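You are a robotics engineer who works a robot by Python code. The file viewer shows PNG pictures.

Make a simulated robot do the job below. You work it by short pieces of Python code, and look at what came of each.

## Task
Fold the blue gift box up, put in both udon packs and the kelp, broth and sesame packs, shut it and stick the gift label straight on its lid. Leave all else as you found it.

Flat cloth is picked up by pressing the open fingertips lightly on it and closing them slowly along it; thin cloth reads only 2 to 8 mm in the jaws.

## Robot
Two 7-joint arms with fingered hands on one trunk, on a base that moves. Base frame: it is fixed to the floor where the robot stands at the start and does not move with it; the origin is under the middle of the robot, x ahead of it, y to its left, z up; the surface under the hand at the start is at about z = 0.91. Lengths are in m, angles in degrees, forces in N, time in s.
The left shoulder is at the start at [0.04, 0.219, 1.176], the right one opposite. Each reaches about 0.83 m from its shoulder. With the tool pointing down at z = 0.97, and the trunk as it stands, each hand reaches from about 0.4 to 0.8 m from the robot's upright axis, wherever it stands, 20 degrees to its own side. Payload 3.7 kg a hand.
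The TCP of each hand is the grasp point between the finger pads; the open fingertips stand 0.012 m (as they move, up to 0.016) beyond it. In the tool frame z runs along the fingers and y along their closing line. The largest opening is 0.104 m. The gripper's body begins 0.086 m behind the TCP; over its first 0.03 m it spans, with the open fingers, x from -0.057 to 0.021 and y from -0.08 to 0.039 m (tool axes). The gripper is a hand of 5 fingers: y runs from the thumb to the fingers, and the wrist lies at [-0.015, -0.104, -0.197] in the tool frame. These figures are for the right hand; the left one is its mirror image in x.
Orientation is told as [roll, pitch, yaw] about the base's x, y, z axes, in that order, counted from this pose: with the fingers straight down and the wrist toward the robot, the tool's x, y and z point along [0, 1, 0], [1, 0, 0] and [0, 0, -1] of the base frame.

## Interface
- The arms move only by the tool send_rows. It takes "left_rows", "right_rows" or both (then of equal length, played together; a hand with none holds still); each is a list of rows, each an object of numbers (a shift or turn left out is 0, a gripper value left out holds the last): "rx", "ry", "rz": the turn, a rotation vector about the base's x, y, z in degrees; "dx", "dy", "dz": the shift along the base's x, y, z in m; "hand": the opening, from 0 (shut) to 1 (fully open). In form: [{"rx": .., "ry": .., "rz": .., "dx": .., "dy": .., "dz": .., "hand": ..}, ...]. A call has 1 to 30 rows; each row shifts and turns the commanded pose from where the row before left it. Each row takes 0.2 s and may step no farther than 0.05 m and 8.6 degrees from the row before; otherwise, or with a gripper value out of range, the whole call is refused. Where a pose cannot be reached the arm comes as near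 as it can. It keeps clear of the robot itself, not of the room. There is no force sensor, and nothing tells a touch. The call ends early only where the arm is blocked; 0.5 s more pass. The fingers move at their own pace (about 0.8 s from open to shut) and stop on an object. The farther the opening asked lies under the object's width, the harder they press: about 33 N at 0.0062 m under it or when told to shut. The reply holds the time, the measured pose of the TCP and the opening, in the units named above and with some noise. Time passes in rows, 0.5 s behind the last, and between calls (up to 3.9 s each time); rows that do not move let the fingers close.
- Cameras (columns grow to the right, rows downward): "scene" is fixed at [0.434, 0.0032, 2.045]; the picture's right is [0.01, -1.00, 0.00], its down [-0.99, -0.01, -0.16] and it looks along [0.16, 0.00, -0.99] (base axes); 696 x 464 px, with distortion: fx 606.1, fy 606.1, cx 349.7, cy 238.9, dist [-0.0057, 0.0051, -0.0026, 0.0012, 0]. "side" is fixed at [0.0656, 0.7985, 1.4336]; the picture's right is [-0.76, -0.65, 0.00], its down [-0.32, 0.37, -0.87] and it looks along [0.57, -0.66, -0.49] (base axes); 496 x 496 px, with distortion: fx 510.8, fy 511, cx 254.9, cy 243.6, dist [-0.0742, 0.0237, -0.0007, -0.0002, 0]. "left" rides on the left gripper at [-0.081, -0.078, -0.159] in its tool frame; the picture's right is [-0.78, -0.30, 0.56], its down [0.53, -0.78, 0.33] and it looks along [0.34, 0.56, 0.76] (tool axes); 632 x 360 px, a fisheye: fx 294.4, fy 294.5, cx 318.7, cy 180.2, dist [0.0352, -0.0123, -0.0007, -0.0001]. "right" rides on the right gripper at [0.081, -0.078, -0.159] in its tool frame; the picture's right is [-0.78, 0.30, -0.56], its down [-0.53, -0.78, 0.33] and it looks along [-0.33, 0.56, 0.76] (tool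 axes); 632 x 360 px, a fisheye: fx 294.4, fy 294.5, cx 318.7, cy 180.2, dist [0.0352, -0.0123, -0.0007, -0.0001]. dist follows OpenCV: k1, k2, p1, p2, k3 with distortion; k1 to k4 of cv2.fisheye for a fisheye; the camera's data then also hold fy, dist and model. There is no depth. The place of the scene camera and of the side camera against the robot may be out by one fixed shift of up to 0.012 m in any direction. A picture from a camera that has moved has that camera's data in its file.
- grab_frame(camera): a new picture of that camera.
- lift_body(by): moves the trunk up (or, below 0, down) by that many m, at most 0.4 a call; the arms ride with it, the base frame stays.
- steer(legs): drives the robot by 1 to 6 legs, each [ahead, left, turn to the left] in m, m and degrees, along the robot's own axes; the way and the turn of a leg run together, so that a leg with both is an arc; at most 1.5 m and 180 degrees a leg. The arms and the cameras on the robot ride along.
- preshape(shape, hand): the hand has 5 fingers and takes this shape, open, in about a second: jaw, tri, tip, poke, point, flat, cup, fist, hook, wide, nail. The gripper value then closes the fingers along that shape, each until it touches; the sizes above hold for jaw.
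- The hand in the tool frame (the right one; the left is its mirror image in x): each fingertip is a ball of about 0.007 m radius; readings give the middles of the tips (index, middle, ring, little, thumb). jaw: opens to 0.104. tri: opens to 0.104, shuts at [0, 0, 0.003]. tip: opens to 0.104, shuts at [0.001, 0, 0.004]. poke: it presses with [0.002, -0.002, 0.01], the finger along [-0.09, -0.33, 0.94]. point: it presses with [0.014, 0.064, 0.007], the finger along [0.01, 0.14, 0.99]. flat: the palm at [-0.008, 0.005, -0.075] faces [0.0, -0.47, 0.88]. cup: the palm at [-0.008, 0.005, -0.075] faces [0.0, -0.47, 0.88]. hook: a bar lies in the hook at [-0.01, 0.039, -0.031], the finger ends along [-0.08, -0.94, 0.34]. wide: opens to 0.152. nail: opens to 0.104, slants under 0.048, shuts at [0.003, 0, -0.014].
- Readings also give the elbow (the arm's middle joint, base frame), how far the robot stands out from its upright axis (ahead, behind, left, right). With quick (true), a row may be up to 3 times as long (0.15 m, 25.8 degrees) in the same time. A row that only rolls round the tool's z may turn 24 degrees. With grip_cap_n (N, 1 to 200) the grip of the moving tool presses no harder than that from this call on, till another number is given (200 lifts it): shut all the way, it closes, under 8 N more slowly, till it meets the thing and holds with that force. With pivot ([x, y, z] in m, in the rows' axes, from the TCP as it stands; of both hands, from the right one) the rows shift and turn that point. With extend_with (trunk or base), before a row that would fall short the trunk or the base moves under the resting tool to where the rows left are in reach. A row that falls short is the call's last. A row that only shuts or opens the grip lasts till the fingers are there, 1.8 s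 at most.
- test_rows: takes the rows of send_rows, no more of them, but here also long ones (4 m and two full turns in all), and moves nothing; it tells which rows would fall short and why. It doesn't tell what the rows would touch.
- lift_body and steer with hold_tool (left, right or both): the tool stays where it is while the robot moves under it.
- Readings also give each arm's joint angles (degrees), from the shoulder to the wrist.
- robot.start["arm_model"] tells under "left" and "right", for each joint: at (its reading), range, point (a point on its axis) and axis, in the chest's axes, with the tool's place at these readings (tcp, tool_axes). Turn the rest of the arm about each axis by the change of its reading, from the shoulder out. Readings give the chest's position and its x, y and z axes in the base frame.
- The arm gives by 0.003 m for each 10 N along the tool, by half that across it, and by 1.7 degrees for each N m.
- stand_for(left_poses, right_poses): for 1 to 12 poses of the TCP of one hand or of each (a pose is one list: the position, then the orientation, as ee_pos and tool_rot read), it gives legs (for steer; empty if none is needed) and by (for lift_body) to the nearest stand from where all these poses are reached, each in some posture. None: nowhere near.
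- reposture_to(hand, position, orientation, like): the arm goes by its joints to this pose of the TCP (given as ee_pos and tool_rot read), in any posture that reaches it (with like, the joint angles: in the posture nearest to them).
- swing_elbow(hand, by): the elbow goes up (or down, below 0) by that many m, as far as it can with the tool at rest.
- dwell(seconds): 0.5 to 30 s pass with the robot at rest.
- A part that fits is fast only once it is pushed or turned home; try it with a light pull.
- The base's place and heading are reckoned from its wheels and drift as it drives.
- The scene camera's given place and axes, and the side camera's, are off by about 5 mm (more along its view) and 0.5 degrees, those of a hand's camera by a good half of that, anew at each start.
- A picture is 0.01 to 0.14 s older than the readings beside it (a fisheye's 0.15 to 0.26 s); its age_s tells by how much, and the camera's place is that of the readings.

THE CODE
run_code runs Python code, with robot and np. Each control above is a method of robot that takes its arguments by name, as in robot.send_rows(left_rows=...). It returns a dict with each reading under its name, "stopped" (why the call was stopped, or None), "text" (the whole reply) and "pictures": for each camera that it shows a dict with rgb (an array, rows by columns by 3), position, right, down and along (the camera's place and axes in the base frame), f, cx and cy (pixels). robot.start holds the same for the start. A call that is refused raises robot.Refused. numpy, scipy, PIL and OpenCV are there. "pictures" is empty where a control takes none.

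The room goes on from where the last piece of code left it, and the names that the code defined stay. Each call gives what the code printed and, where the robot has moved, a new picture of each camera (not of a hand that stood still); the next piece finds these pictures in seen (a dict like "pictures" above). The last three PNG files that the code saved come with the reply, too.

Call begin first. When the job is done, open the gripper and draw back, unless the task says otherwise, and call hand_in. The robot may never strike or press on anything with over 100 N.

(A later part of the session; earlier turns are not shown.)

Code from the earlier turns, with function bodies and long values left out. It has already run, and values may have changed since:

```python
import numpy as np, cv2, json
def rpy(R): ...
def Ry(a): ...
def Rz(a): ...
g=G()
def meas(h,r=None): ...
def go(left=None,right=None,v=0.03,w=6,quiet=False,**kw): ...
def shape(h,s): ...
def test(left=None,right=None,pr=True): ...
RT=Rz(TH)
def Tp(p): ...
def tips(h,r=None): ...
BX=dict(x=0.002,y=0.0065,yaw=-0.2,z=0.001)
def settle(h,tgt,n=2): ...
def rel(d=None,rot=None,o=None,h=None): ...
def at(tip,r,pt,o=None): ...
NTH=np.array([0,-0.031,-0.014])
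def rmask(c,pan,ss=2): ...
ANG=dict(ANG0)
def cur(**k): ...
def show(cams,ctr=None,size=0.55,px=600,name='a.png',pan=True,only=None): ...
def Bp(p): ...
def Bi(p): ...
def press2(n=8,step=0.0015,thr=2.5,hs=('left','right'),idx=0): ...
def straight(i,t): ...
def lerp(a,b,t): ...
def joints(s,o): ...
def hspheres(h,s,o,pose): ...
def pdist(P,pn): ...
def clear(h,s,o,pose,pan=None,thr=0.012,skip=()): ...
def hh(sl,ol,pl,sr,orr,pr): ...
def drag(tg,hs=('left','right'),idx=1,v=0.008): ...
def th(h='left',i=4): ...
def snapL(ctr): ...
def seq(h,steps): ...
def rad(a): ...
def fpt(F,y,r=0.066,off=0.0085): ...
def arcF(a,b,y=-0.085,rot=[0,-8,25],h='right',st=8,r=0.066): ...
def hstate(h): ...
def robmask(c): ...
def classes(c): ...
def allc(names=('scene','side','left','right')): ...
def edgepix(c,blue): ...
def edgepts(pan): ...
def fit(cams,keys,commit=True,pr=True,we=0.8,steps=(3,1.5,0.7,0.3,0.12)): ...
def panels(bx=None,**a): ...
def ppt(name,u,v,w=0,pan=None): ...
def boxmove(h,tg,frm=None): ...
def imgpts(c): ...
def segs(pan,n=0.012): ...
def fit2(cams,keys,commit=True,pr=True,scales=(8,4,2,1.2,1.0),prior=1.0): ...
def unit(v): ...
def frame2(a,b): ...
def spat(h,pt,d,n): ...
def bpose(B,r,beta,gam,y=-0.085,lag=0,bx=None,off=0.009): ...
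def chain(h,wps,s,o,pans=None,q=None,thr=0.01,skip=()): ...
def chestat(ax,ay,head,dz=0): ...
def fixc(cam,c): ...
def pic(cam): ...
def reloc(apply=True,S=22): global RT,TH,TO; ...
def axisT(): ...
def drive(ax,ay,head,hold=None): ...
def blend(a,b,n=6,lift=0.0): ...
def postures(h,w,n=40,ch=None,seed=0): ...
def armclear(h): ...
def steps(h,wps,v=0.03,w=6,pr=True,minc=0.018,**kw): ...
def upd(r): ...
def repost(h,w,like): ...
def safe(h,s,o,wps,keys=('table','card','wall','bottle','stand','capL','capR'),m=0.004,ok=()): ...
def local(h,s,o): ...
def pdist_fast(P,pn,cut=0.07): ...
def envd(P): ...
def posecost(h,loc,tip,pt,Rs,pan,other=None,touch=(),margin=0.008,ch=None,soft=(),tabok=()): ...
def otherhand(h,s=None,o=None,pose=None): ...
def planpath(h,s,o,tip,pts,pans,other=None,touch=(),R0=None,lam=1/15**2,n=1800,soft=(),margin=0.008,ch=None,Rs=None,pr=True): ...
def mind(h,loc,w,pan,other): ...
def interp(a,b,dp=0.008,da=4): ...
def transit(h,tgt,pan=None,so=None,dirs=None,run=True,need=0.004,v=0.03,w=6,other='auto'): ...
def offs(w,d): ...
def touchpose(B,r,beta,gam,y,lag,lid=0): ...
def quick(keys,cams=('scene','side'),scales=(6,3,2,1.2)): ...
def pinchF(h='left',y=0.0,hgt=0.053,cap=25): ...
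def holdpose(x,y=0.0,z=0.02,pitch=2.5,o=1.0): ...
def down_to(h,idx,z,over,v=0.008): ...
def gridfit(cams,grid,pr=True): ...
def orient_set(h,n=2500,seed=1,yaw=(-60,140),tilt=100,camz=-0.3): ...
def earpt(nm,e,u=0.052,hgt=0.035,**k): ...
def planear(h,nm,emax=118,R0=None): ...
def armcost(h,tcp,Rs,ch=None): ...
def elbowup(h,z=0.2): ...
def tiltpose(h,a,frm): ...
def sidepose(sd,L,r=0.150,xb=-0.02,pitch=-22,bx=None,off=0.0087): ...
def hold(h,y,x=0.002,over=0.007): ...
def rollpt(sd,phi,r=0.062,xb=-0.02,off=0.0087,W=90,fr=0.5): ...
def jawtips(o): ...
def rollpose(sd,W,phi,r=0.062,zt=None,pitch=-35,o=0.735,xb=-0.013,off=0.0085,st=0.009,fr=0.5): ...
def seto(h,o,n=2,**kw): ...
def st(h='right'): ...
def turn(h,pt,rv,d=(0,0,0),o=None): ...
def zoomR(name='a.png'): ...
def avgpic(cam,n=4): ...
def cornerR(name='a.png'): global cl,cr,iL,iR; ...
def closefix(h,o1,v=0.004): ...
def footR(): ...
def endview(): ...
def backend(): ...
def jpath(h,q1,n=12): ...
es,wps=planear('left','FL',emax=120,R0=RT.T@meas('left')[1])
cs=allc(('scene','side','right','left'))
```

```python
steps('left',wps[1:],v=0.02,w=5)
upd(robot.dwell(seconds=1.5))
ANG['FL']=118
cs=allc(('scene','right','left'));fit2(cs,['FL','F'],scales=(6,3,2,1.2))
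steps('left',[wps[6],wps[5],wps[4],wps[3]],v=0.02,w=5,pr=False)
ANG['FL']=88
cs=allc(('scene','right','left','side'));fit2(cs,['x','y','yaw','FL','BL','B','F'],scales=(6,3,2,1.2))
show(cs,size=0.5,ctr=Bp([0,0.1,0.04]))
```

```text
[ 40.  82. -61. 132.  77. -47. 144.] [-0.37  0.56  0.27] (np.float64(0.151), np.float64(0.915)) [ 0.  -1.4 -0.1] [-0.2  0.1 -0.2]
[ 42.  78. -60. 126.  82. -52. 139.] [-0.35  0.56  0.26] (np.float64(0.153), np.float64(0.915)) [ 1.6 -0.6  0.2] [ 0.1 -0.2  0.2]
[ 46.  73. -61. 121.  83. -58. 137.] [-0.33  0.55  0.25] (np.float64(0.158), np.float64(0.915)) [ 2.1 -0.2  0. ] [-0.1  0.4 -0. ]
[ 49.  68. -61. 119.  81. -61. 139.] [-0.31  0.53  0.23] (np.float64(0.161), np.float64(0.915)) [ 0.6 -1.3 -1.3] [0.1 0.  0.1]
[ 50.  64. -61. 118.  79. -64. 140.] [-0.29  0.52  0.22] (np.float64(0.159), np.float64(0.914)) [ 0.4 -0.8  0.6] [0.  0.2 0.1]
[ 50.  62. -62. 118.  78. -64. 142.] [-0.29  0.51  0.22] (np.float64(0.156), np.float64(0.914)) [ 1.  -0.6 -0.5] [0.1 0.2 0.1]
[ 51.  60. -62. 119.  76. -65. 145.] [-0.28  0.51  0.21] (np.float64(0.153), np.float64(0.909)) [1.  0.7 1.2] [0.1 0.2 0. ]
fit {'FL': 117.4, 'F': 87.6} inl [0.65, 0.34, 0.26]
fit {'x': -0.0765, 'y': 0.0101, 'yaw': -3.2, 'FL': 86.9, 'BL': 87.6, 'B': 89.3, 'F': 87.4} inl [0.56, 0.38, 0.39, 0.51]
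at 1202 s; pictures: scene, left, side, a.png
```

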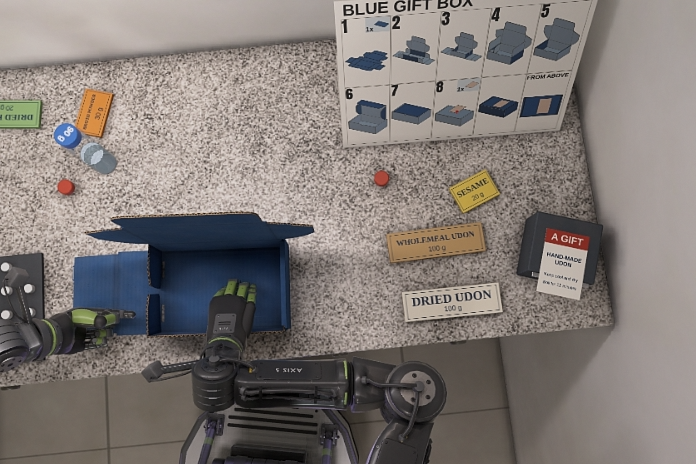

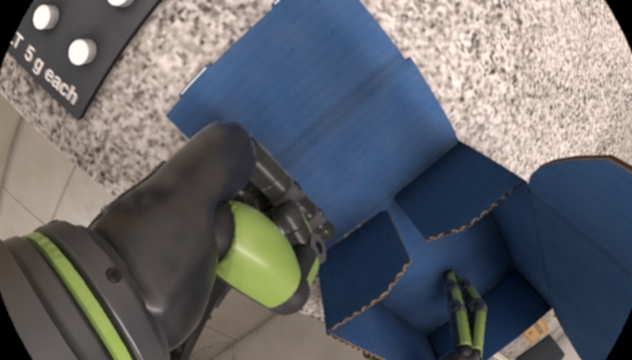

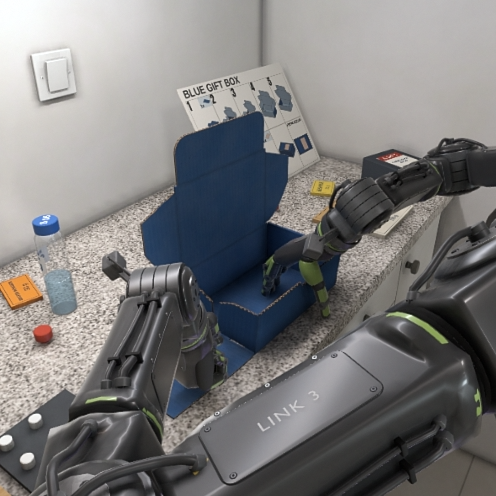

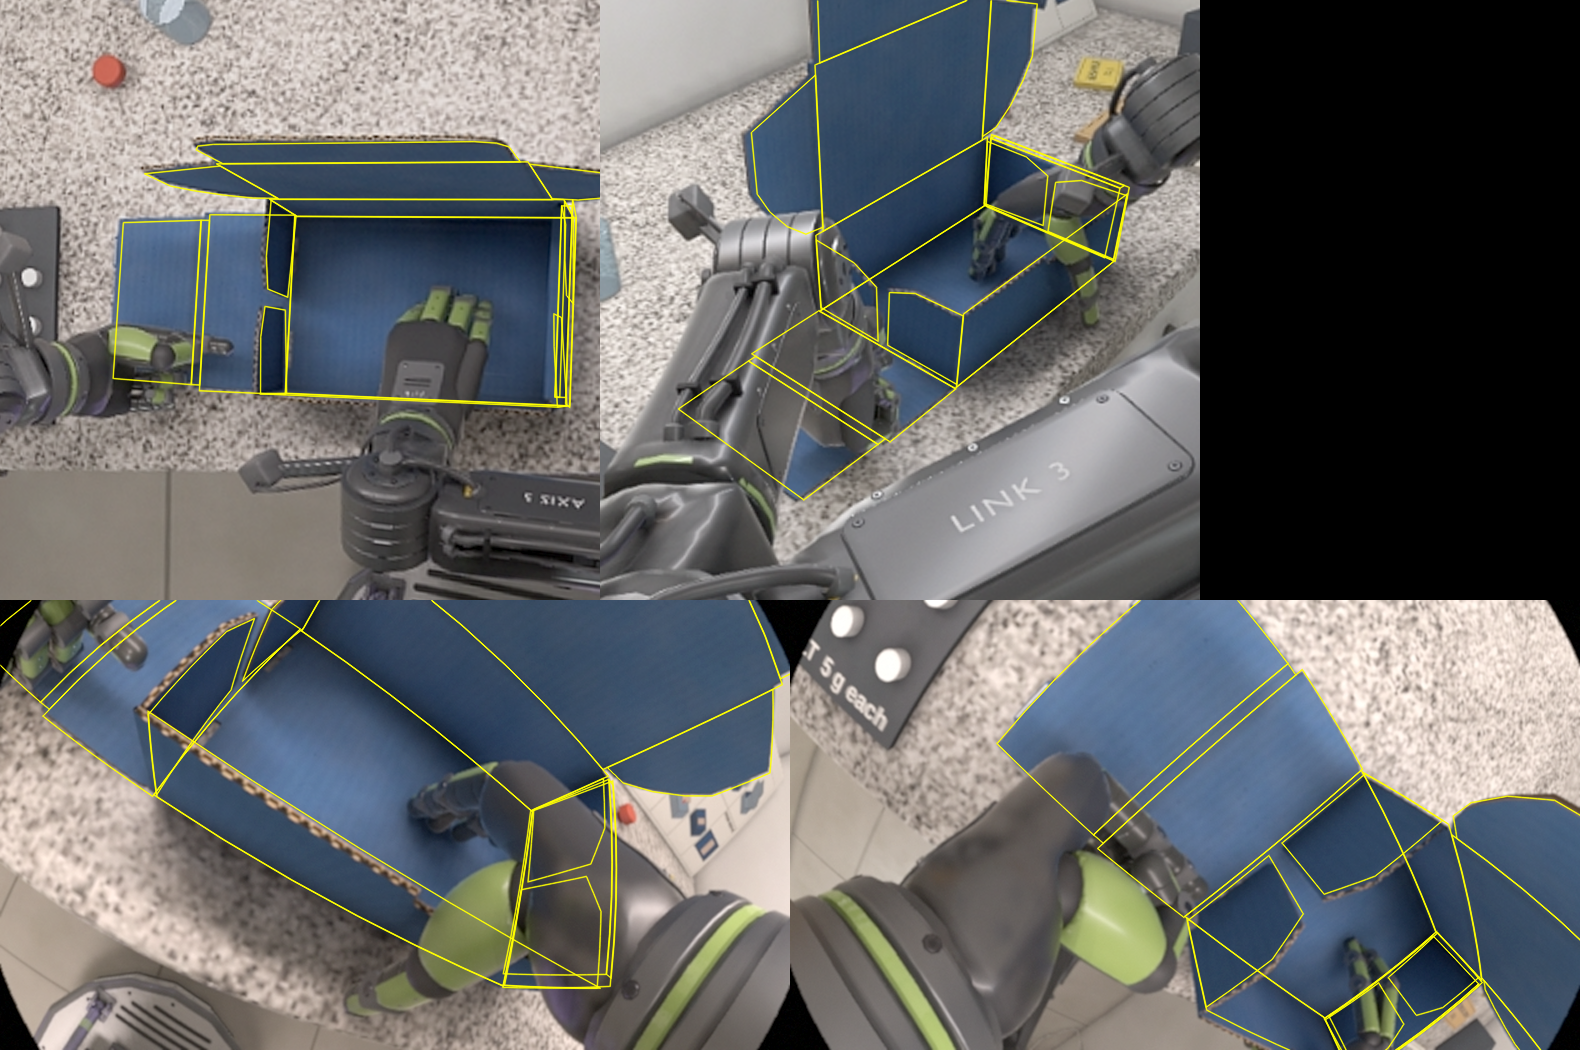

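```python
cs=allc(('scene','right','side'));fit2(cs,['x','y','yaw','B','F'],scales=(6,3,2,1.2))
go(left=rel([0,0.02,0.09],h='left'),quiet=True)
up=offs(sidepose('L',12.5,r=0.185),[0,0,0.11])
transit('left',up,so=('poke',1),need=0.012)
shape('left','nail');seto('left',0.45,n=3)
def tilted(a,b=None):
    b=dict(b or BX);R=Rz(b['yaw']);p=R@(np.array([0.077,0,0])+Ry(a)@[-0.077,0,0.001])
    b.update(x=b['x']+p[0],y=b['y']+p[1],z=p[2],pitch=a);return b
for a,L,xb,pt in((19,12.5,-0.02,-22),(15,10.5,-0.03,-22),(14,9.5,-0.035,-22)):
    pan=panels(tilted(a),**ANG)
    for r in (0.178,0.150):
        w=sidepose('L',L*0.150/r if r>0.16 else L,r=r,xb=xb,pitch=pt);print(a,L,r,Tp(w[0]+w[1]@NTH).round(3),clear('left','nail',0.45,w,pan,thr=0.012))
print(g.last['left_joint angles'],np.round(g.last['left_fingertips'],4),NTH)
```

```text
fit {'x': -0.0741, 'y': 0.0124, 'yaw': -3.3, 'B': 89.7, 'F': 85.7} inl [0.69, 0.44, 0.69]
transit left (0, 0, 0) (0, 0, 0) arm [0.204 0.915] [ 47.  74. -42.  92. 135. -77. -74.]
19 12.5 0.178 [-0.077  0.31   0.025] {'Li': 'idx3:5 th3:8', 'tray0': 'th3:12 th2:12'}
19 12.5 0.15 [-0.079  0.282  0.025] {'L': 'idx3:9', 'Ls': 'idx3:5', 'Li': 'th2:-1 th3:-0 idx3:5'}
15 10.5 0.178 [-0.087  0.311  0.02 ] {'Li': 'idx3:5 th3:9', 'table': 'th3:10 th2:10', 'tray0': 'th3:8 th2:8'}
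15 10.5 0.15 [-0.089  0.283  0.02 ] {'L': 'idx3:10', 'Ls': 'idx3:6', 'Li': 'th2:-0 th3:0 idx3:5', 'table': 'th3:10 th2:10'}
14 9.5 0.178 [-0.092  0.312  0.017] {'Li': 'idx3:3 th3:10 mid3:11', 'table': 'th3:7 th2:7', 'tray0': 'th3:7 th2:7'}
14 9.5 0.15 [-0.093  0.284  0.017] {'L': 'idx3:8', 'Ls': 'idx3:4', 'Li': 'th2:0 th3:2 idx3:3', 'table': 'th3:7 th2:7'}
[47.2, 73.8, -41.5, 91.9, 135.0, -76.7, -73.5] [[-0.001   0.0298 -0.0141]
 [ 0.0089 -0.0036 -0.0472]
 [ 0.0248 -0.0071 -0.0546]
 [ 0.0375 -0.0088 -0.0627]
 [-0.001  -0.0306 -0.0138]] [ 0.    -0.031 -0.014]
at 1226 s; pictures: scene, left, side
```

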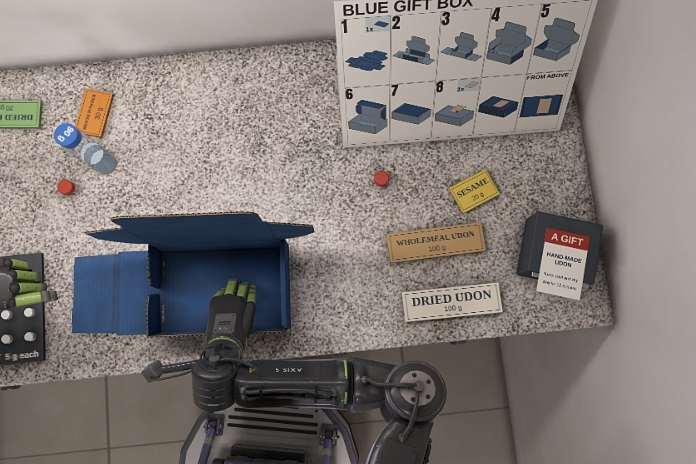

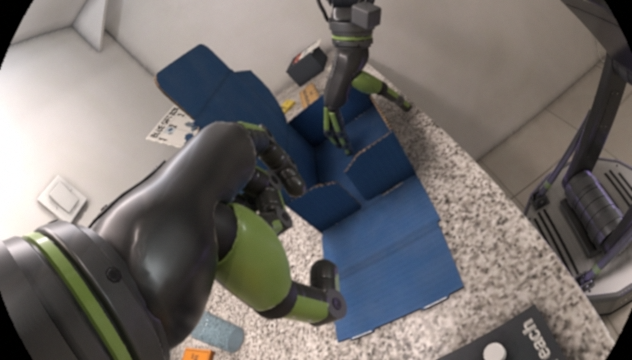

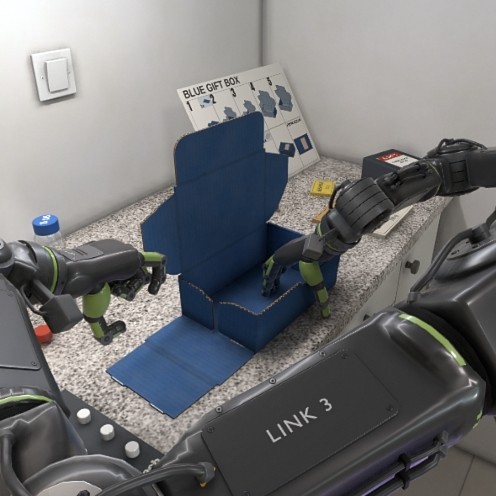

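```python
go(right=rel([0,0,0.012],h='right'),v=0.006,quiet=True)
go(right=rel([-0.02,0,0.11],h='right'),v=0.02,quiet=True)
shape('right','tri');seto('right',0.4,n=3)
cs=allc(('scene','right','side'));fit2(cs,['x','y','yaw','B','F'],scales=(6,3,2,1.2))
P=pinchF('right',y=0.0)
print(rpy(RT.T@P[1]),clear('right','tri',0.4,P,cur(),thr=0.015))
go(right=offs(P,[0,0,0.06]),quiet=True);go(right=P,v=0.012,quiet=True);settle('right',P)
seto('right',0.0,n=6,grip_cap_n=25);st()
cs=allc(('scene','right','side'));fit2(cs,['x','y','yaw','B','F'],scales=(6,3,2,1.2))
for a,L,xb,pt in((17,10,-0.028,-27),(17,10.5,-0.028,-30)):
    pan=panels(tilted(a),**ANG)
    for r in (0.178,0.150):
        w=sidepose('L',L*0.150/r if r>0.16 else L,r=r,xb=xb,pitch=pt);print(a,L,r,Tp(w[0]+w[1]@NTH).round(3),clear('left','nail',0.45,w,pan,thr=0.012))
```

```text
fit {'x': -0.0735, 'y': 0.0125, 'yaw': -3.2, 'B': 89.7, 'F': 83.7} inl [0.68, 0.51, 0.76]
[ 0.     -6.3161 -3.2049] {'F': 'ring3:8 ring2:8'}
[[-0.0764, 0.0062, 0.0518], [-0.0774, -0.0084, 0.05], [-0.0953, -0.0243, 0.1181], [-0.0887, -0.001, 0.0514]] 0.0001 [ 0.8 -1.7 -0.1] [-0.2 -0.   0.1]
fit {'x': -0.0735, 'y': 0.012, 'yaw': -3.6, 'B': 89.2, 'F': 84.4} inl [0.71, 0.7, 0.71]
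17 10 0.178 [-0.083  0.311  0.018] {'Li': 'idx3:5 mid3:10 mid2:10', 'table': 'th3:7 th2:7', 'tray0': 'th3:8 th2:8'}
17 10 0.15 [-0.084  0.283  0.018] {'L': 'idx3:11', 'Ls': 'idx3:7', 'Li': 'th2:1 idx3:5 th3:5', 'table': 'th3:7 th2:7'}
17 10.5 0.178 [-0.083  0.311  0.02 ] {'Li': 'idx3:9 th3:11', 'table': 'th3:7 th2:7', 'tray0': 'th3:8 th2:8'}
17 10.5 0.15 [-0.084  0.283  0.02 ] {'Ls': 'idx3:11', 'Li': 'th2:2 th3:4 th1:8', 'table': 'th3:7 th2:7'}
at 1241 s; pictures: scene, right, side
```

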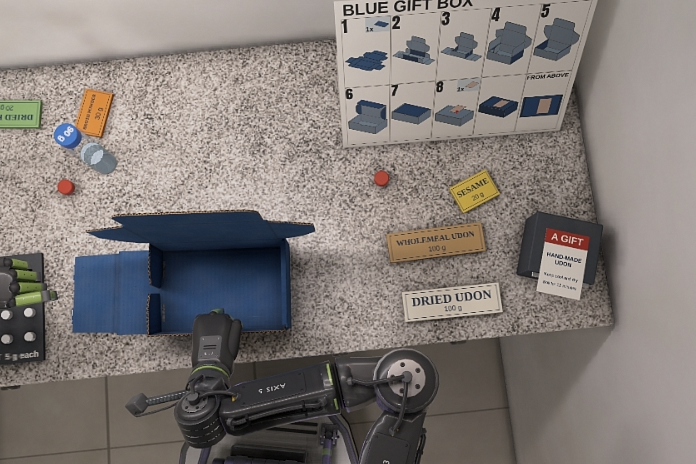

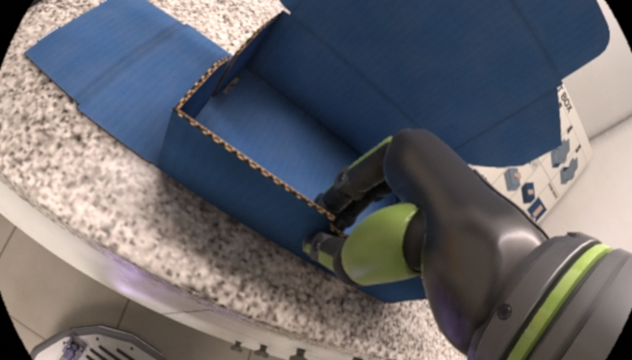

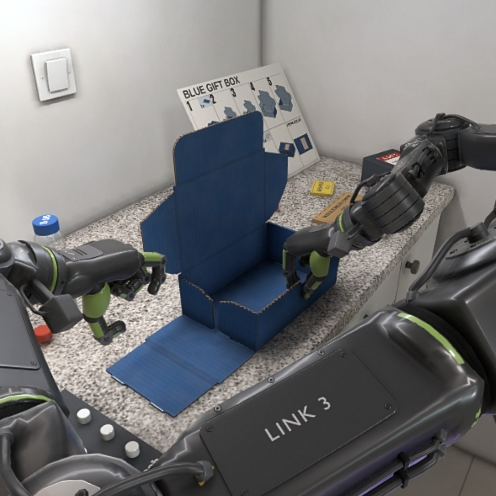

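```python
BX0=dict(BX);FRM=g.cmd['right']
go(right=[tiltpose('right',a,FRM) for a in (4,8,12,17)],v=0.015,w=3,quiet=True)
BX.update(tilted(17,BX0))
cs=allc(('scene','right','side','left'));fit2(cs,['x','y','z','yaw','pitch','roll','B','L'],scales=(8,4,2,1.2))
print(ppt('Li',0.075,0.028).round(4),ppt('Li',0.075,-0.028).round(4))
show(cs,size=0.5,ctr=Bp([0,0.1,0.04]))
```

```text
fit {'x': -0.0721, 'y': 0.0099, 'z': 0.0235, 'yaw': -4.5, 'pitch': 18.3, 'roll': 0.2, 'B': 89.6, 'L': 0.9} inl [0.75, 0.49, 0.84, 0.69]
[-0.0753  0.2935  0.0355] [-0.0223  0.2893  0.0179]
at 1243 s; pictures: scene, right, side, a.png
```

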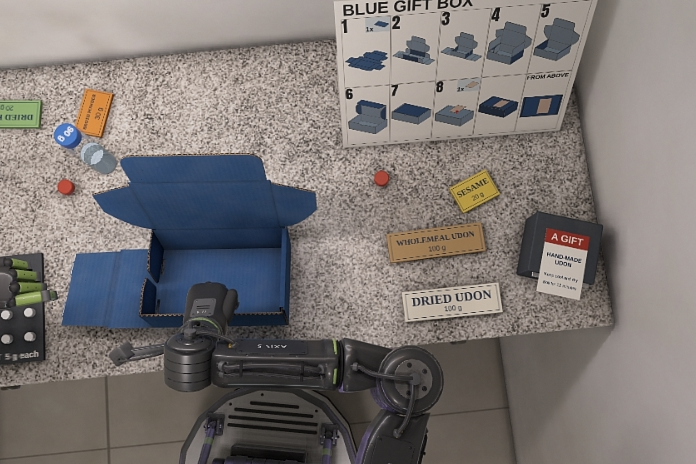

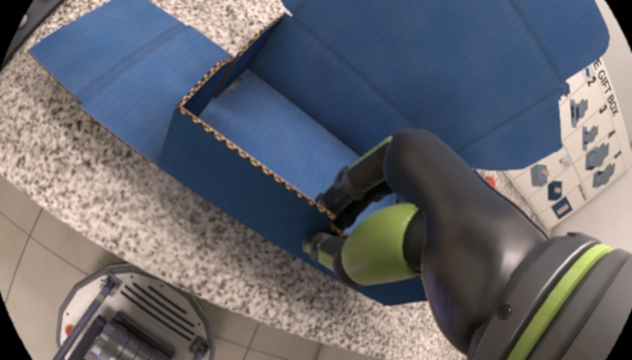

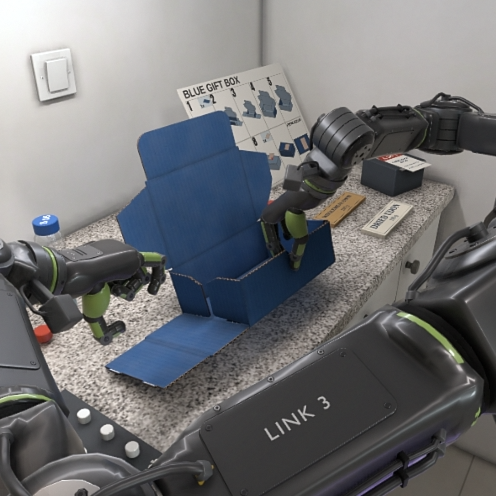

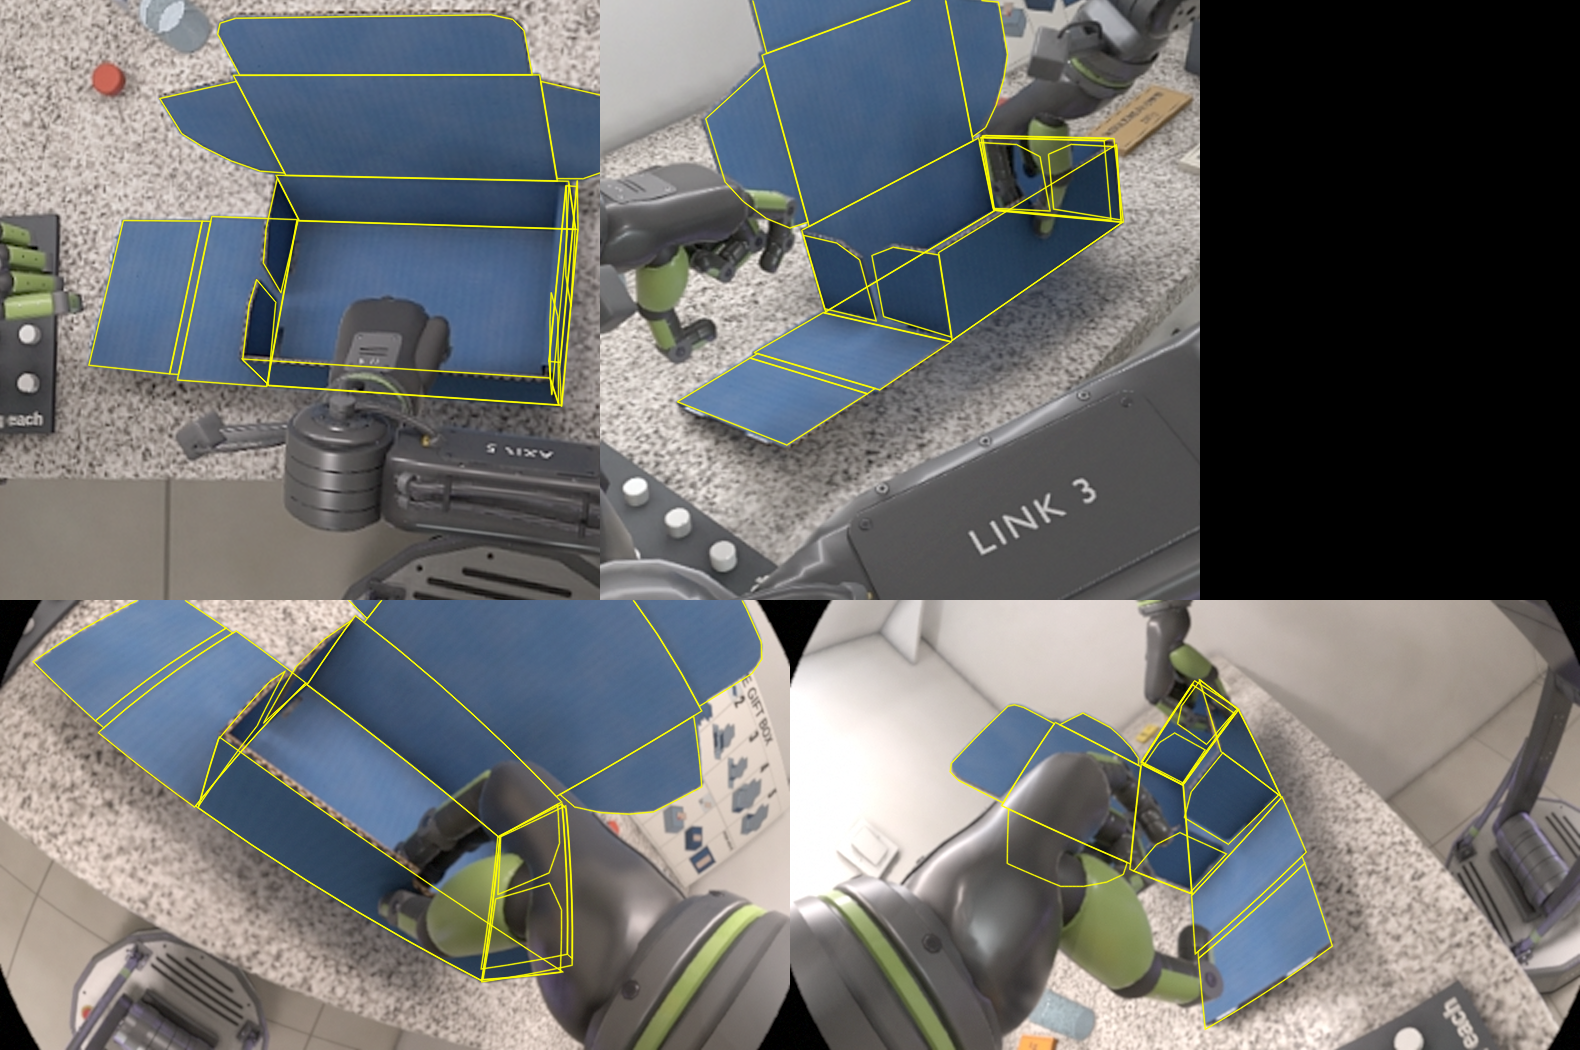

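```python
BF=dict(BX0);BF.update(x=BX['x']-0.0035,y=BX['y'],yaw=BX['yaw'])
w1=sidepose('L',9.6,r=0.178,xb=-0.024,pitch=-29,bx=BF);w2=sidepose('L',11.2,r=0.150,xb=-0.024,pitch=-29,bx=BF)
for w in (offs(w1,[0,0,0.04]),w1,w2): print(Tp(w[0]+w[1]@NTH).round(3),clear('left','nail',0.45,w,cur(),thr=0.012))
print(test(left=[offs(w1,[0,0,0.05]),w1,w2],pr=False)[:100])
steps('left',[offs(w1,[0,0,0.05]),offs(w1,[0,0,0.015])],v=0.02)
settle('left',offs(w1,[0,0,0.015]));c=g.cmd['left']
go(left=offs(c+(None,),[0,0,-0.015]),v=0.008,quiet=True)
print(tips('left')[[0,4]].round(4),armclear('left'))
cs=allc(('side','left'));show(cs,size=0.25,ctr=ppt('Li',0.075,0.024))
```

```text
[-0.076  0.308  0.062] {}
[-0.076  0.308  0.022] {'Li': 'idx3:8 th3:11 mid3:11', 'table': 'th3:9 th2:9', 'tray0': 'th3:11 th2:11'}
[-0.078  0.28   0.022] {'Ls': 'idx3:9', 'Li': 'th2:1 th3:5 th1:6', 'table': 'th3:9 th2:9'}
every row is in reach
left fingertips at the last pose, as now bent (base frame): [[0.496, 0.462, 0.
[ 37.  70. -41.  86. 140. -74. -87.] [-0.33  0.54  0.23] (np.float64(0.144), np.float64(0.914)) [0.4 1.3 1.2] [0.  0.3 0.1]
[ 36.  68. -44.  83. 141. -73. -92.] [-0.33  0.54  0.22] (np.float64(0.107), np.float64(0.914)) [ 1.3  1.3 -0.5] [0.  0.3 0.1]
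[[-0.082   0.2546  0.0517]
 [-0.0778  0.307   0.022 ]] (np.float64(0.091), np.float64(0.915))
at 1247 s; pictures: scene, left, side, a.png
```

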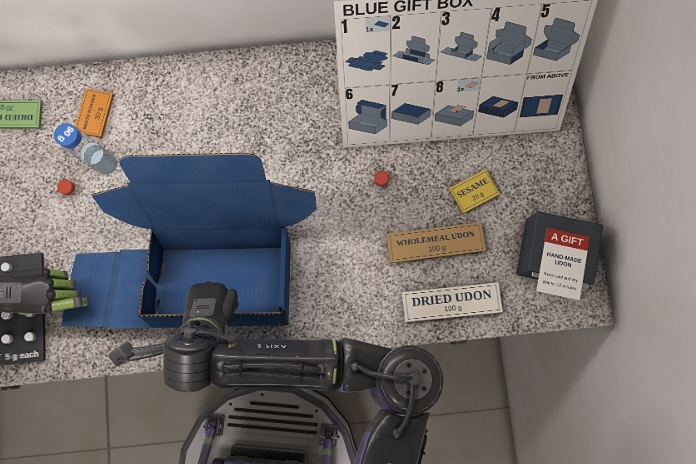

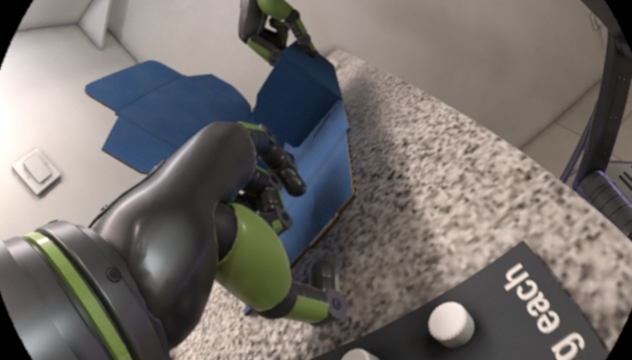

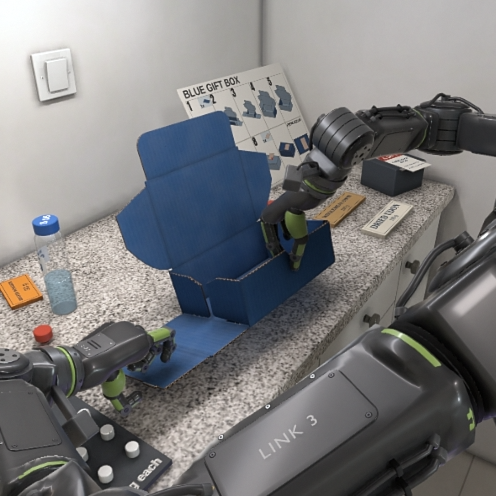

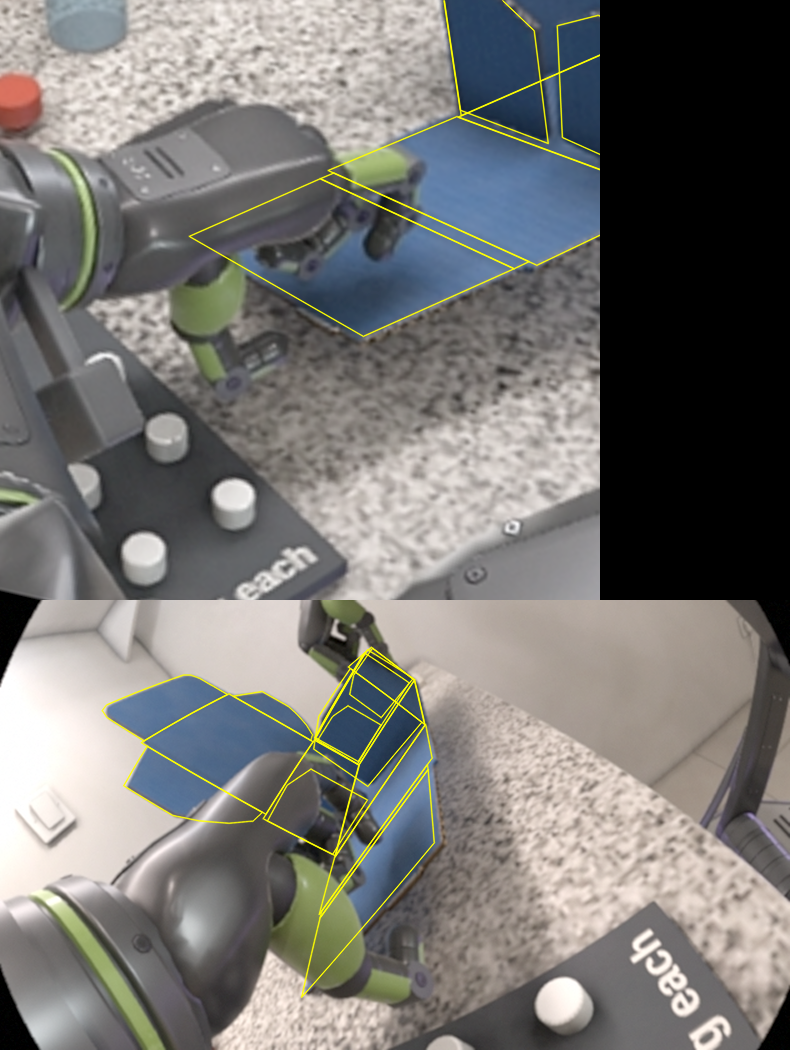

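```python
d=Rz(BF['yaw'])@[0,-0.026,0]
go(left=rel(d,h='left'),v=0.008,quiet=True);print(tips('left')[[0,4]].round(4))
go(right=[tiltpose('right',a,FRM) for a in (12,8,4,0)],v=0.012,w=3,quiet=True)
BX.update(BF);ANG.update(L=10,Li=3)
cs=allc(('scene','right','side'));fit2(cs,['x','y','yaw','B','L','Li','F'],scales=(8,4,2,1.2));st()
show(cs+[pic('left')],size=0.5,ctr=Bp([0,0.1,0.04]));print(Bi(tips('left'))[[0,4]].round(4))
```

```text
[[-0.084   0.2297  0.0522]
 [-0.0797  0.2822  0.0226]]
fit {'x': -0.075, 'y': 0.0055, 'yaw': -6.2, 'B': 89.3, 'L': 10.6, 'Li': 1.2, 'F': 85.4} inl [0.61, 0.61, 0.58]
[[-0.0768, 0.009, 0.0509], [-0.0776, -0.0063, 0.051], [-0.0926, -0.0236, 0.1191], [-0.0893, 0.0022, 0.0508]] 0.0001 [-0.5 -2.6  0.7] [-0.  -0.3  0.1]
[[-0.0325  0.2216  0.0518]
 [-0.0341  0.2742  0.0222]]
at 1251 s; pictures: scene, right, left, side, a.png
```

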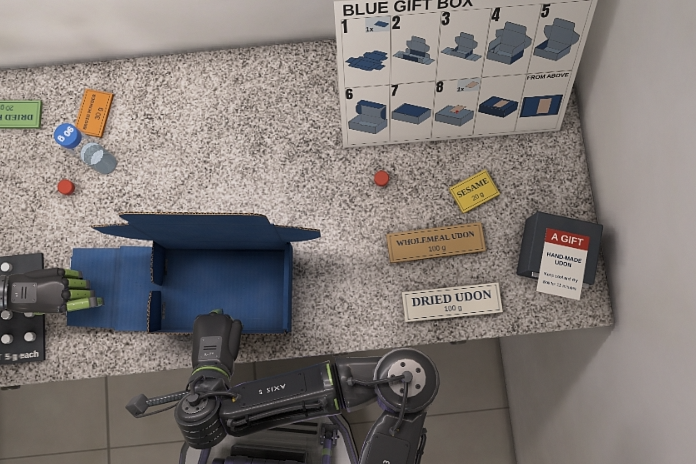

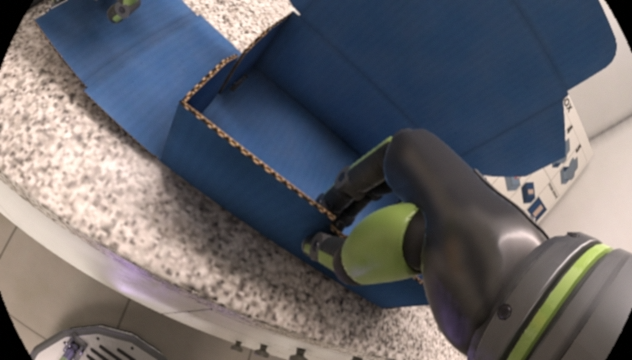

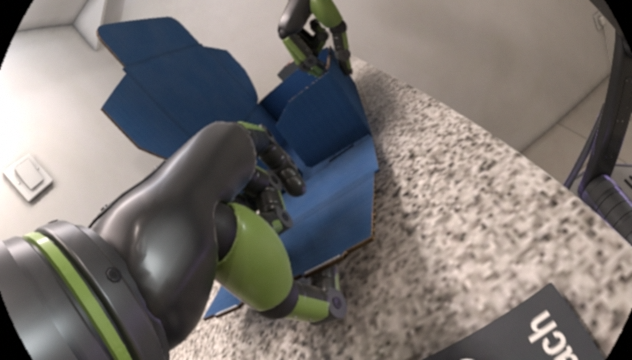

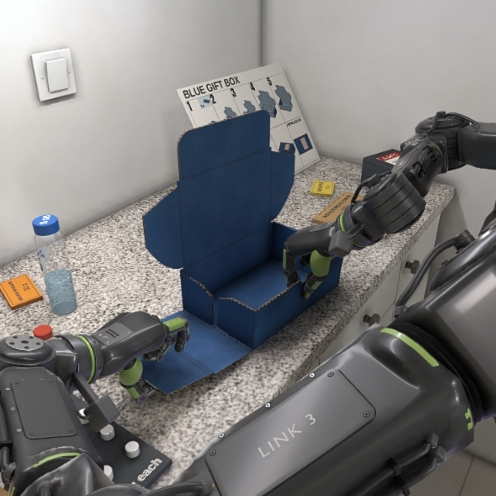

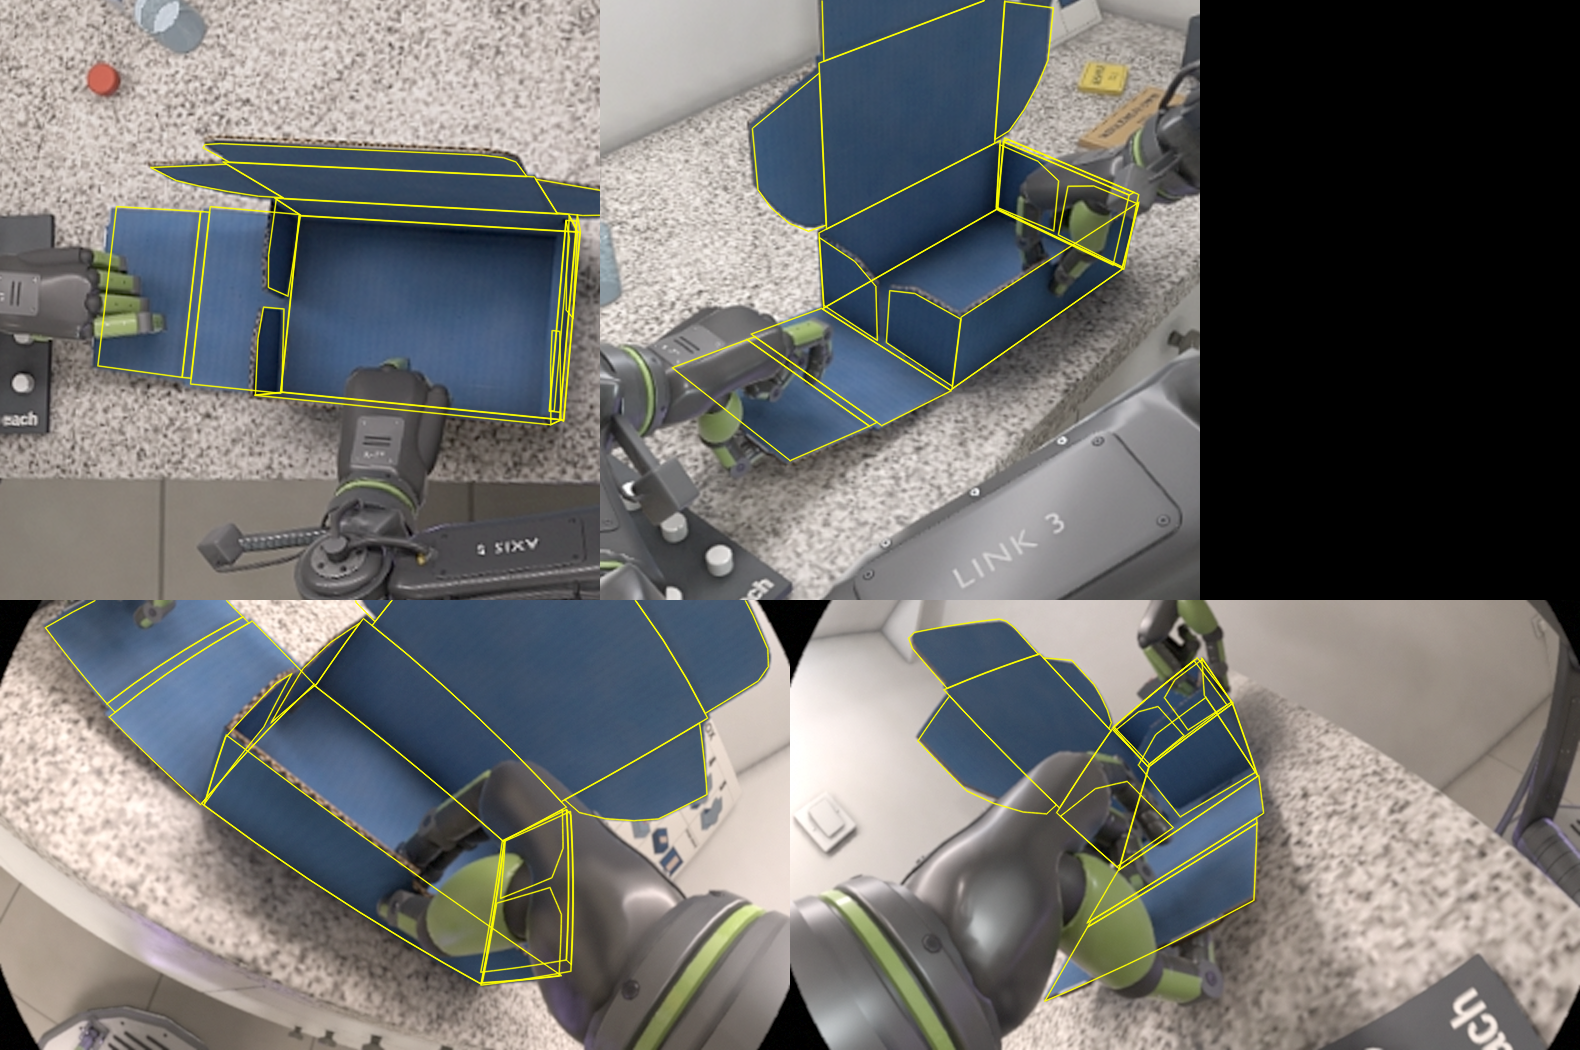

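```python
w=sidepose('L',12.5,r=0.150,xb=-0.030,pitch=-20)
print(clear('left','nail',0.45,w,cur(L=12.5,Li=1),thr=0.012))
go(left=w,v=0.005,w=2,quiet=True)
seto('right',0.4,n=3,grip_cap_n=200)
go(right=rel([0,0,0.075],h='right'),v=0.02,quiet=True)
shape('right','jaw')
cs=allc(('scene','right','side'));fit2(cs,['x','y','yaw','B','L','Li','F'],scales=(8,4,2,1.2));print(Bi(tips('left'))[[0,4]].round(4))
L=at([0,0.0585,0.004],[0,3,BX['yaw']],Bp([-0.003,-0.04,0.018]),1.0)
print(clear('right','jaw',1,meas('right'),cur(),thr=0.02),clear('right','jaw',1,offs(L,[0,0,0.075]),cur(),thr=0.02))
hold('right',-0.04,x=-0.003,over=0.006)
cs=allc(('scene','right','side'));fit2(cs,['x','y','yaw','B','L','Li','F'],scales=(8,4,2,1.2));print(Bi(tips('left'))[[0,4]].round(4))
show(cs+[pic('left')],size=0.5,ctr=Bp([0,0.1,0.04]))
```

```text
{'Li': 'th3:1 th2:3 th1:12'}
fit {'x': -0.0762, 'y': 0.0057, 'yaw': -6.7, 'B': 89.2, 'L': 9.2, 'Li': 5.8, 'F': 84.0} inl [0.65, 0.58, 0.39]
[[-0.0309  0.2131  0.0474]
 [-0.0319  0.27    0.0258]]
{} {}
{'base': 'mid3:9 idx3:10', 'F': 'th1:3 th2:5', 'table': 'mid3:11 idx3:12'}
right down [-0.0821 -0.0439  0.0101] [ 1.  -1.6  7.1]
fit {'x': -0.0756, 'y': 0.0088, 'yaw': -6.5, 'B': 89.2, 'L': 12.0, 'Li': -0.3, 'F': 85.1} inl [0.72, 0.51, 0.68]
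[[-0.0313  0.2094  0.0479]
 [-0.032   0.2663  0.0277]]
at 1272 s; pictures: scene, right, left, side, a.png
```

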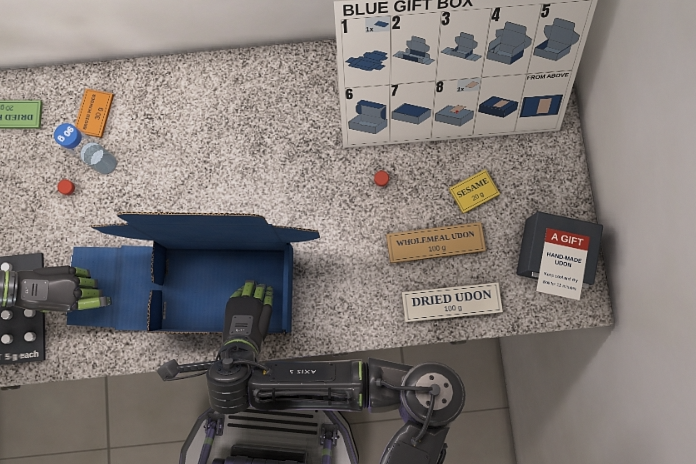

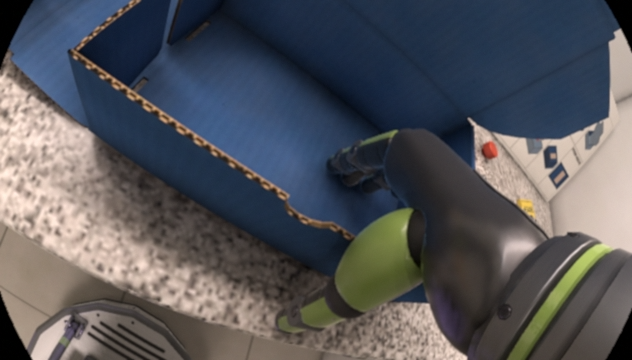

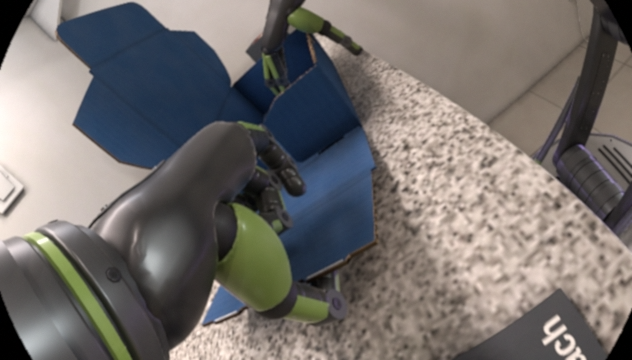

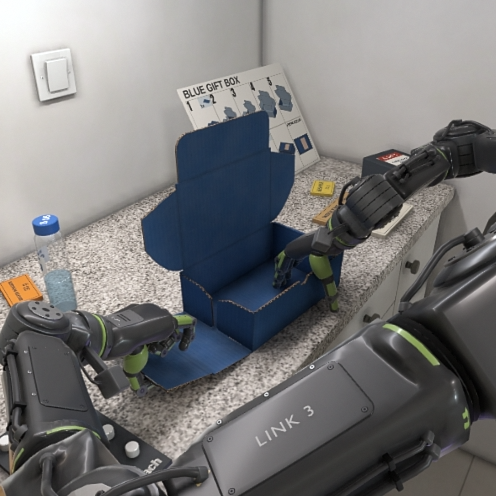

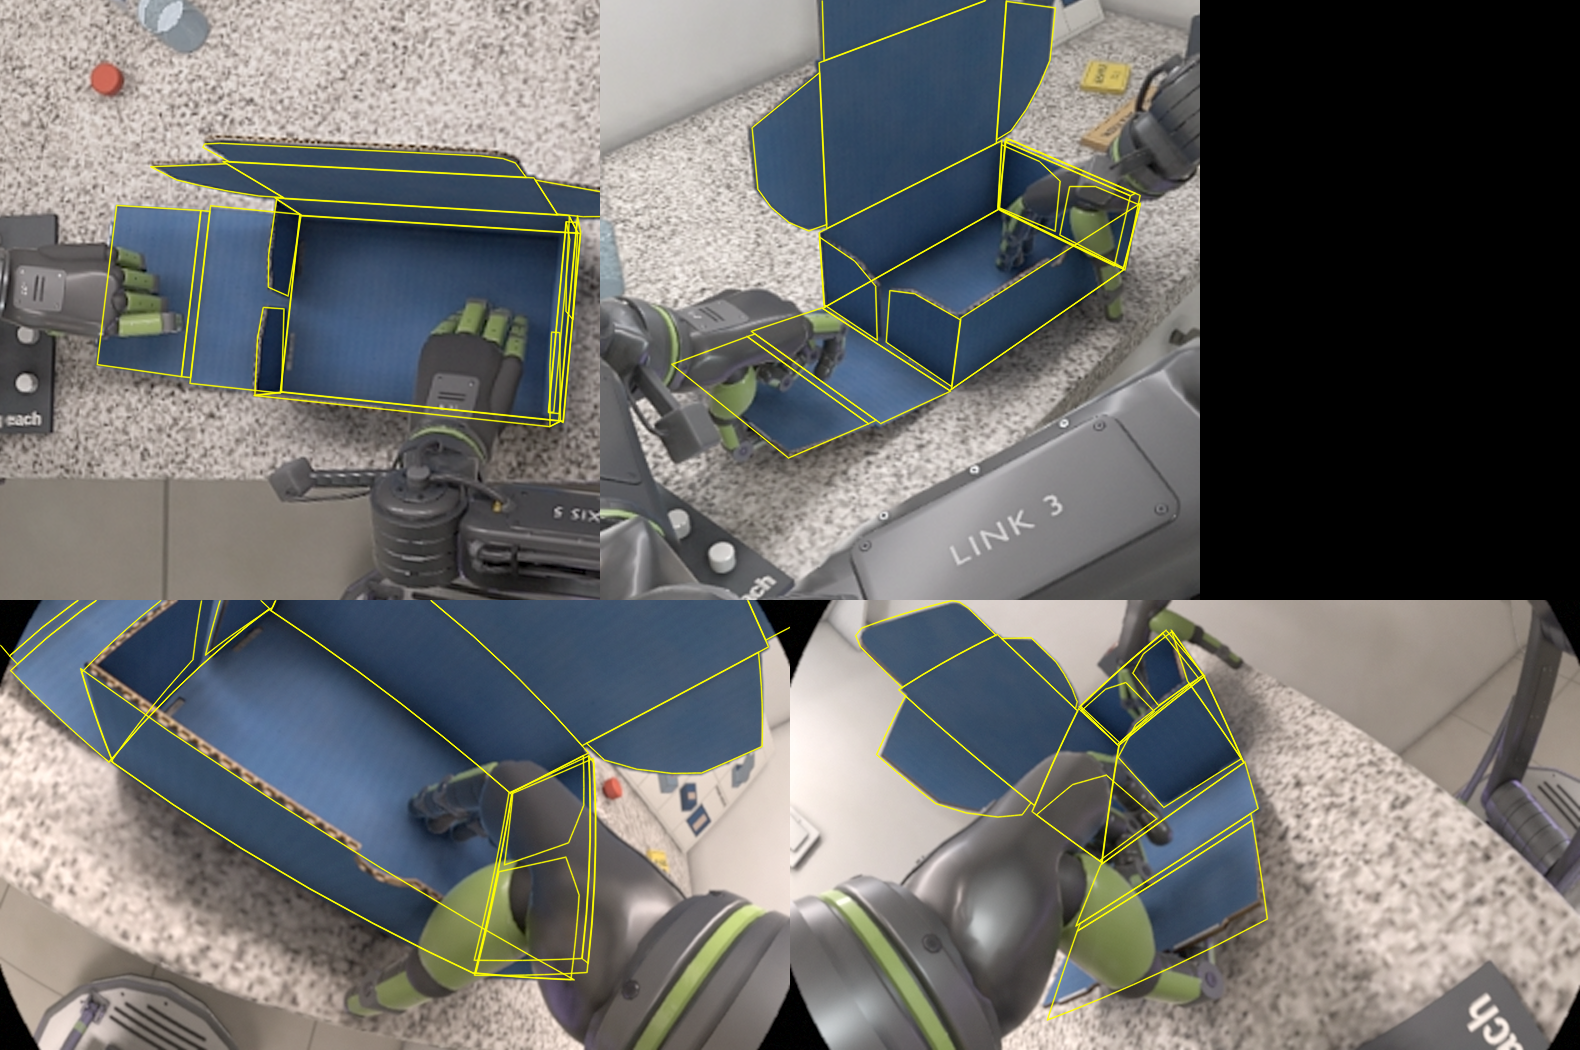

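```python
ANG.update(F=88,L=11,Li=3)
cs=allc(('scene','left'));fit2(cs,['x','y','yaw','L','Li'],scales=(6,3,2,1.2))
wps=[sidepose('L',a,xb=-0.025) for a in [17,24,34,46,58,70,80]]
for a,w in zip([17,24,34,46,58,70,80],wps): print(a,clear('left','nail',0.45,w,cur(L=a,Li=0),thr=0.01),hh('nail',0.45,w,'jaw',1,meas('right')))
print(test(left=wps,pr=False)[:60])
steps('left',wps,v=0.02,w=5)
ANG.update(L=68,Ls=10,Li=14)
cs=allc(('scene','left','side'));fit2(cs,['x','y','yaw','L','Li','FL','BL','B'],scales=(6,3,2,1.2))
show(cs+[pic('right')],size=0.5,ctr=Bp([0,0.1,0.06]))
```

```text
fit {'x': -0.0758, 'y': 0.0067, 'yaw': -6.3, 'L': 11.5, 'Li': 7.8} inl [0.68, 0.54]
17 {'Li': 'th3:0 th2:4'} (173, 'idx1', 'cam')
24 {'Li': 'th3:-0 th2:5'} (162, 'idx1', 'cam')
34 {'Li': 'th3:0 th2:8'} (146, 'idx1', 'cam')
46 {'Li': 'th3:-0'} (127, 'idx1', 'cam')
58 {'Li': 'th3:0'} (109, 'idx1', 'cam')
70 {'Li': 'th3:-0'} (94, 'idx1', 'cam')
80 {'Li': 'th3:-0'} (85, 'idx2', 'cam')
every row is in reach
left fingertips at the last pose, as n
[ 41.  64. -47.  88. 129. -71. -82.] [-0.31  0.52  0.21] (np.float64(0.126), np.float64(0.914)) [0.3 0.4 0.5] [ 0.   0.2 -0.1]
[ 42.  65. -46.  89. 129. -71. -80.] [-0.31  0.53  0.21] (np.float64(0.145), np.float64(0.914)) [0.9 0.9 2.1] [ 0.1  0.2 -0.2]
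[ 46.  65. -47.  92. 129. -71. -75.] [-0.3   0.52  0.22] (np.float64(0.159), np.float64(0.914)) [1.2 0.9 0.9] [ 0.   0.1 -0.1]
[ 49.  64. -47.  95. 128. -70. -70.] [-0.3   0.52  0.22] (np.float64(0.167), np.float64(0.914)) [ 0.9 -0.4  0.5] [ 0.1  0.1 -0.2]
[ 52.  63. -47.  98. 126. -69. -64.] [-0.29  0.51  0.22] (np.float64(0.167), np.float64(0.913)) [ 0.7  1.4 -0.1] [ 0.1  0.1 -0.2]
[ 54.  60. -47. 100. 123. -68. -58.] [-0.27  0.5   0.22] (np.float64(0.163), np.float64(0.912)) [0.9 0.9 1.2] [ 0.2 -0.  -0.2]
[ 58.  58. -50. 102. 121. -66. -54.] [-0.26  0.49  0.22] (np.float64(0.161), np.float64(0.914)) [1.5 0.7 1. ] [ 0.1  0.2 -0. ]
fit {'x': -0.0757, 'y': 0.0032, 'yaw': -5.9, 'L': 70.4, 'Li': 7.5, 'FL': 79.4, 'BL': 83.0, 'B': 89.2} inl [0.57, 0.55, 0.47]
at 1290 s; pictures: scene, left, side, a.png
```

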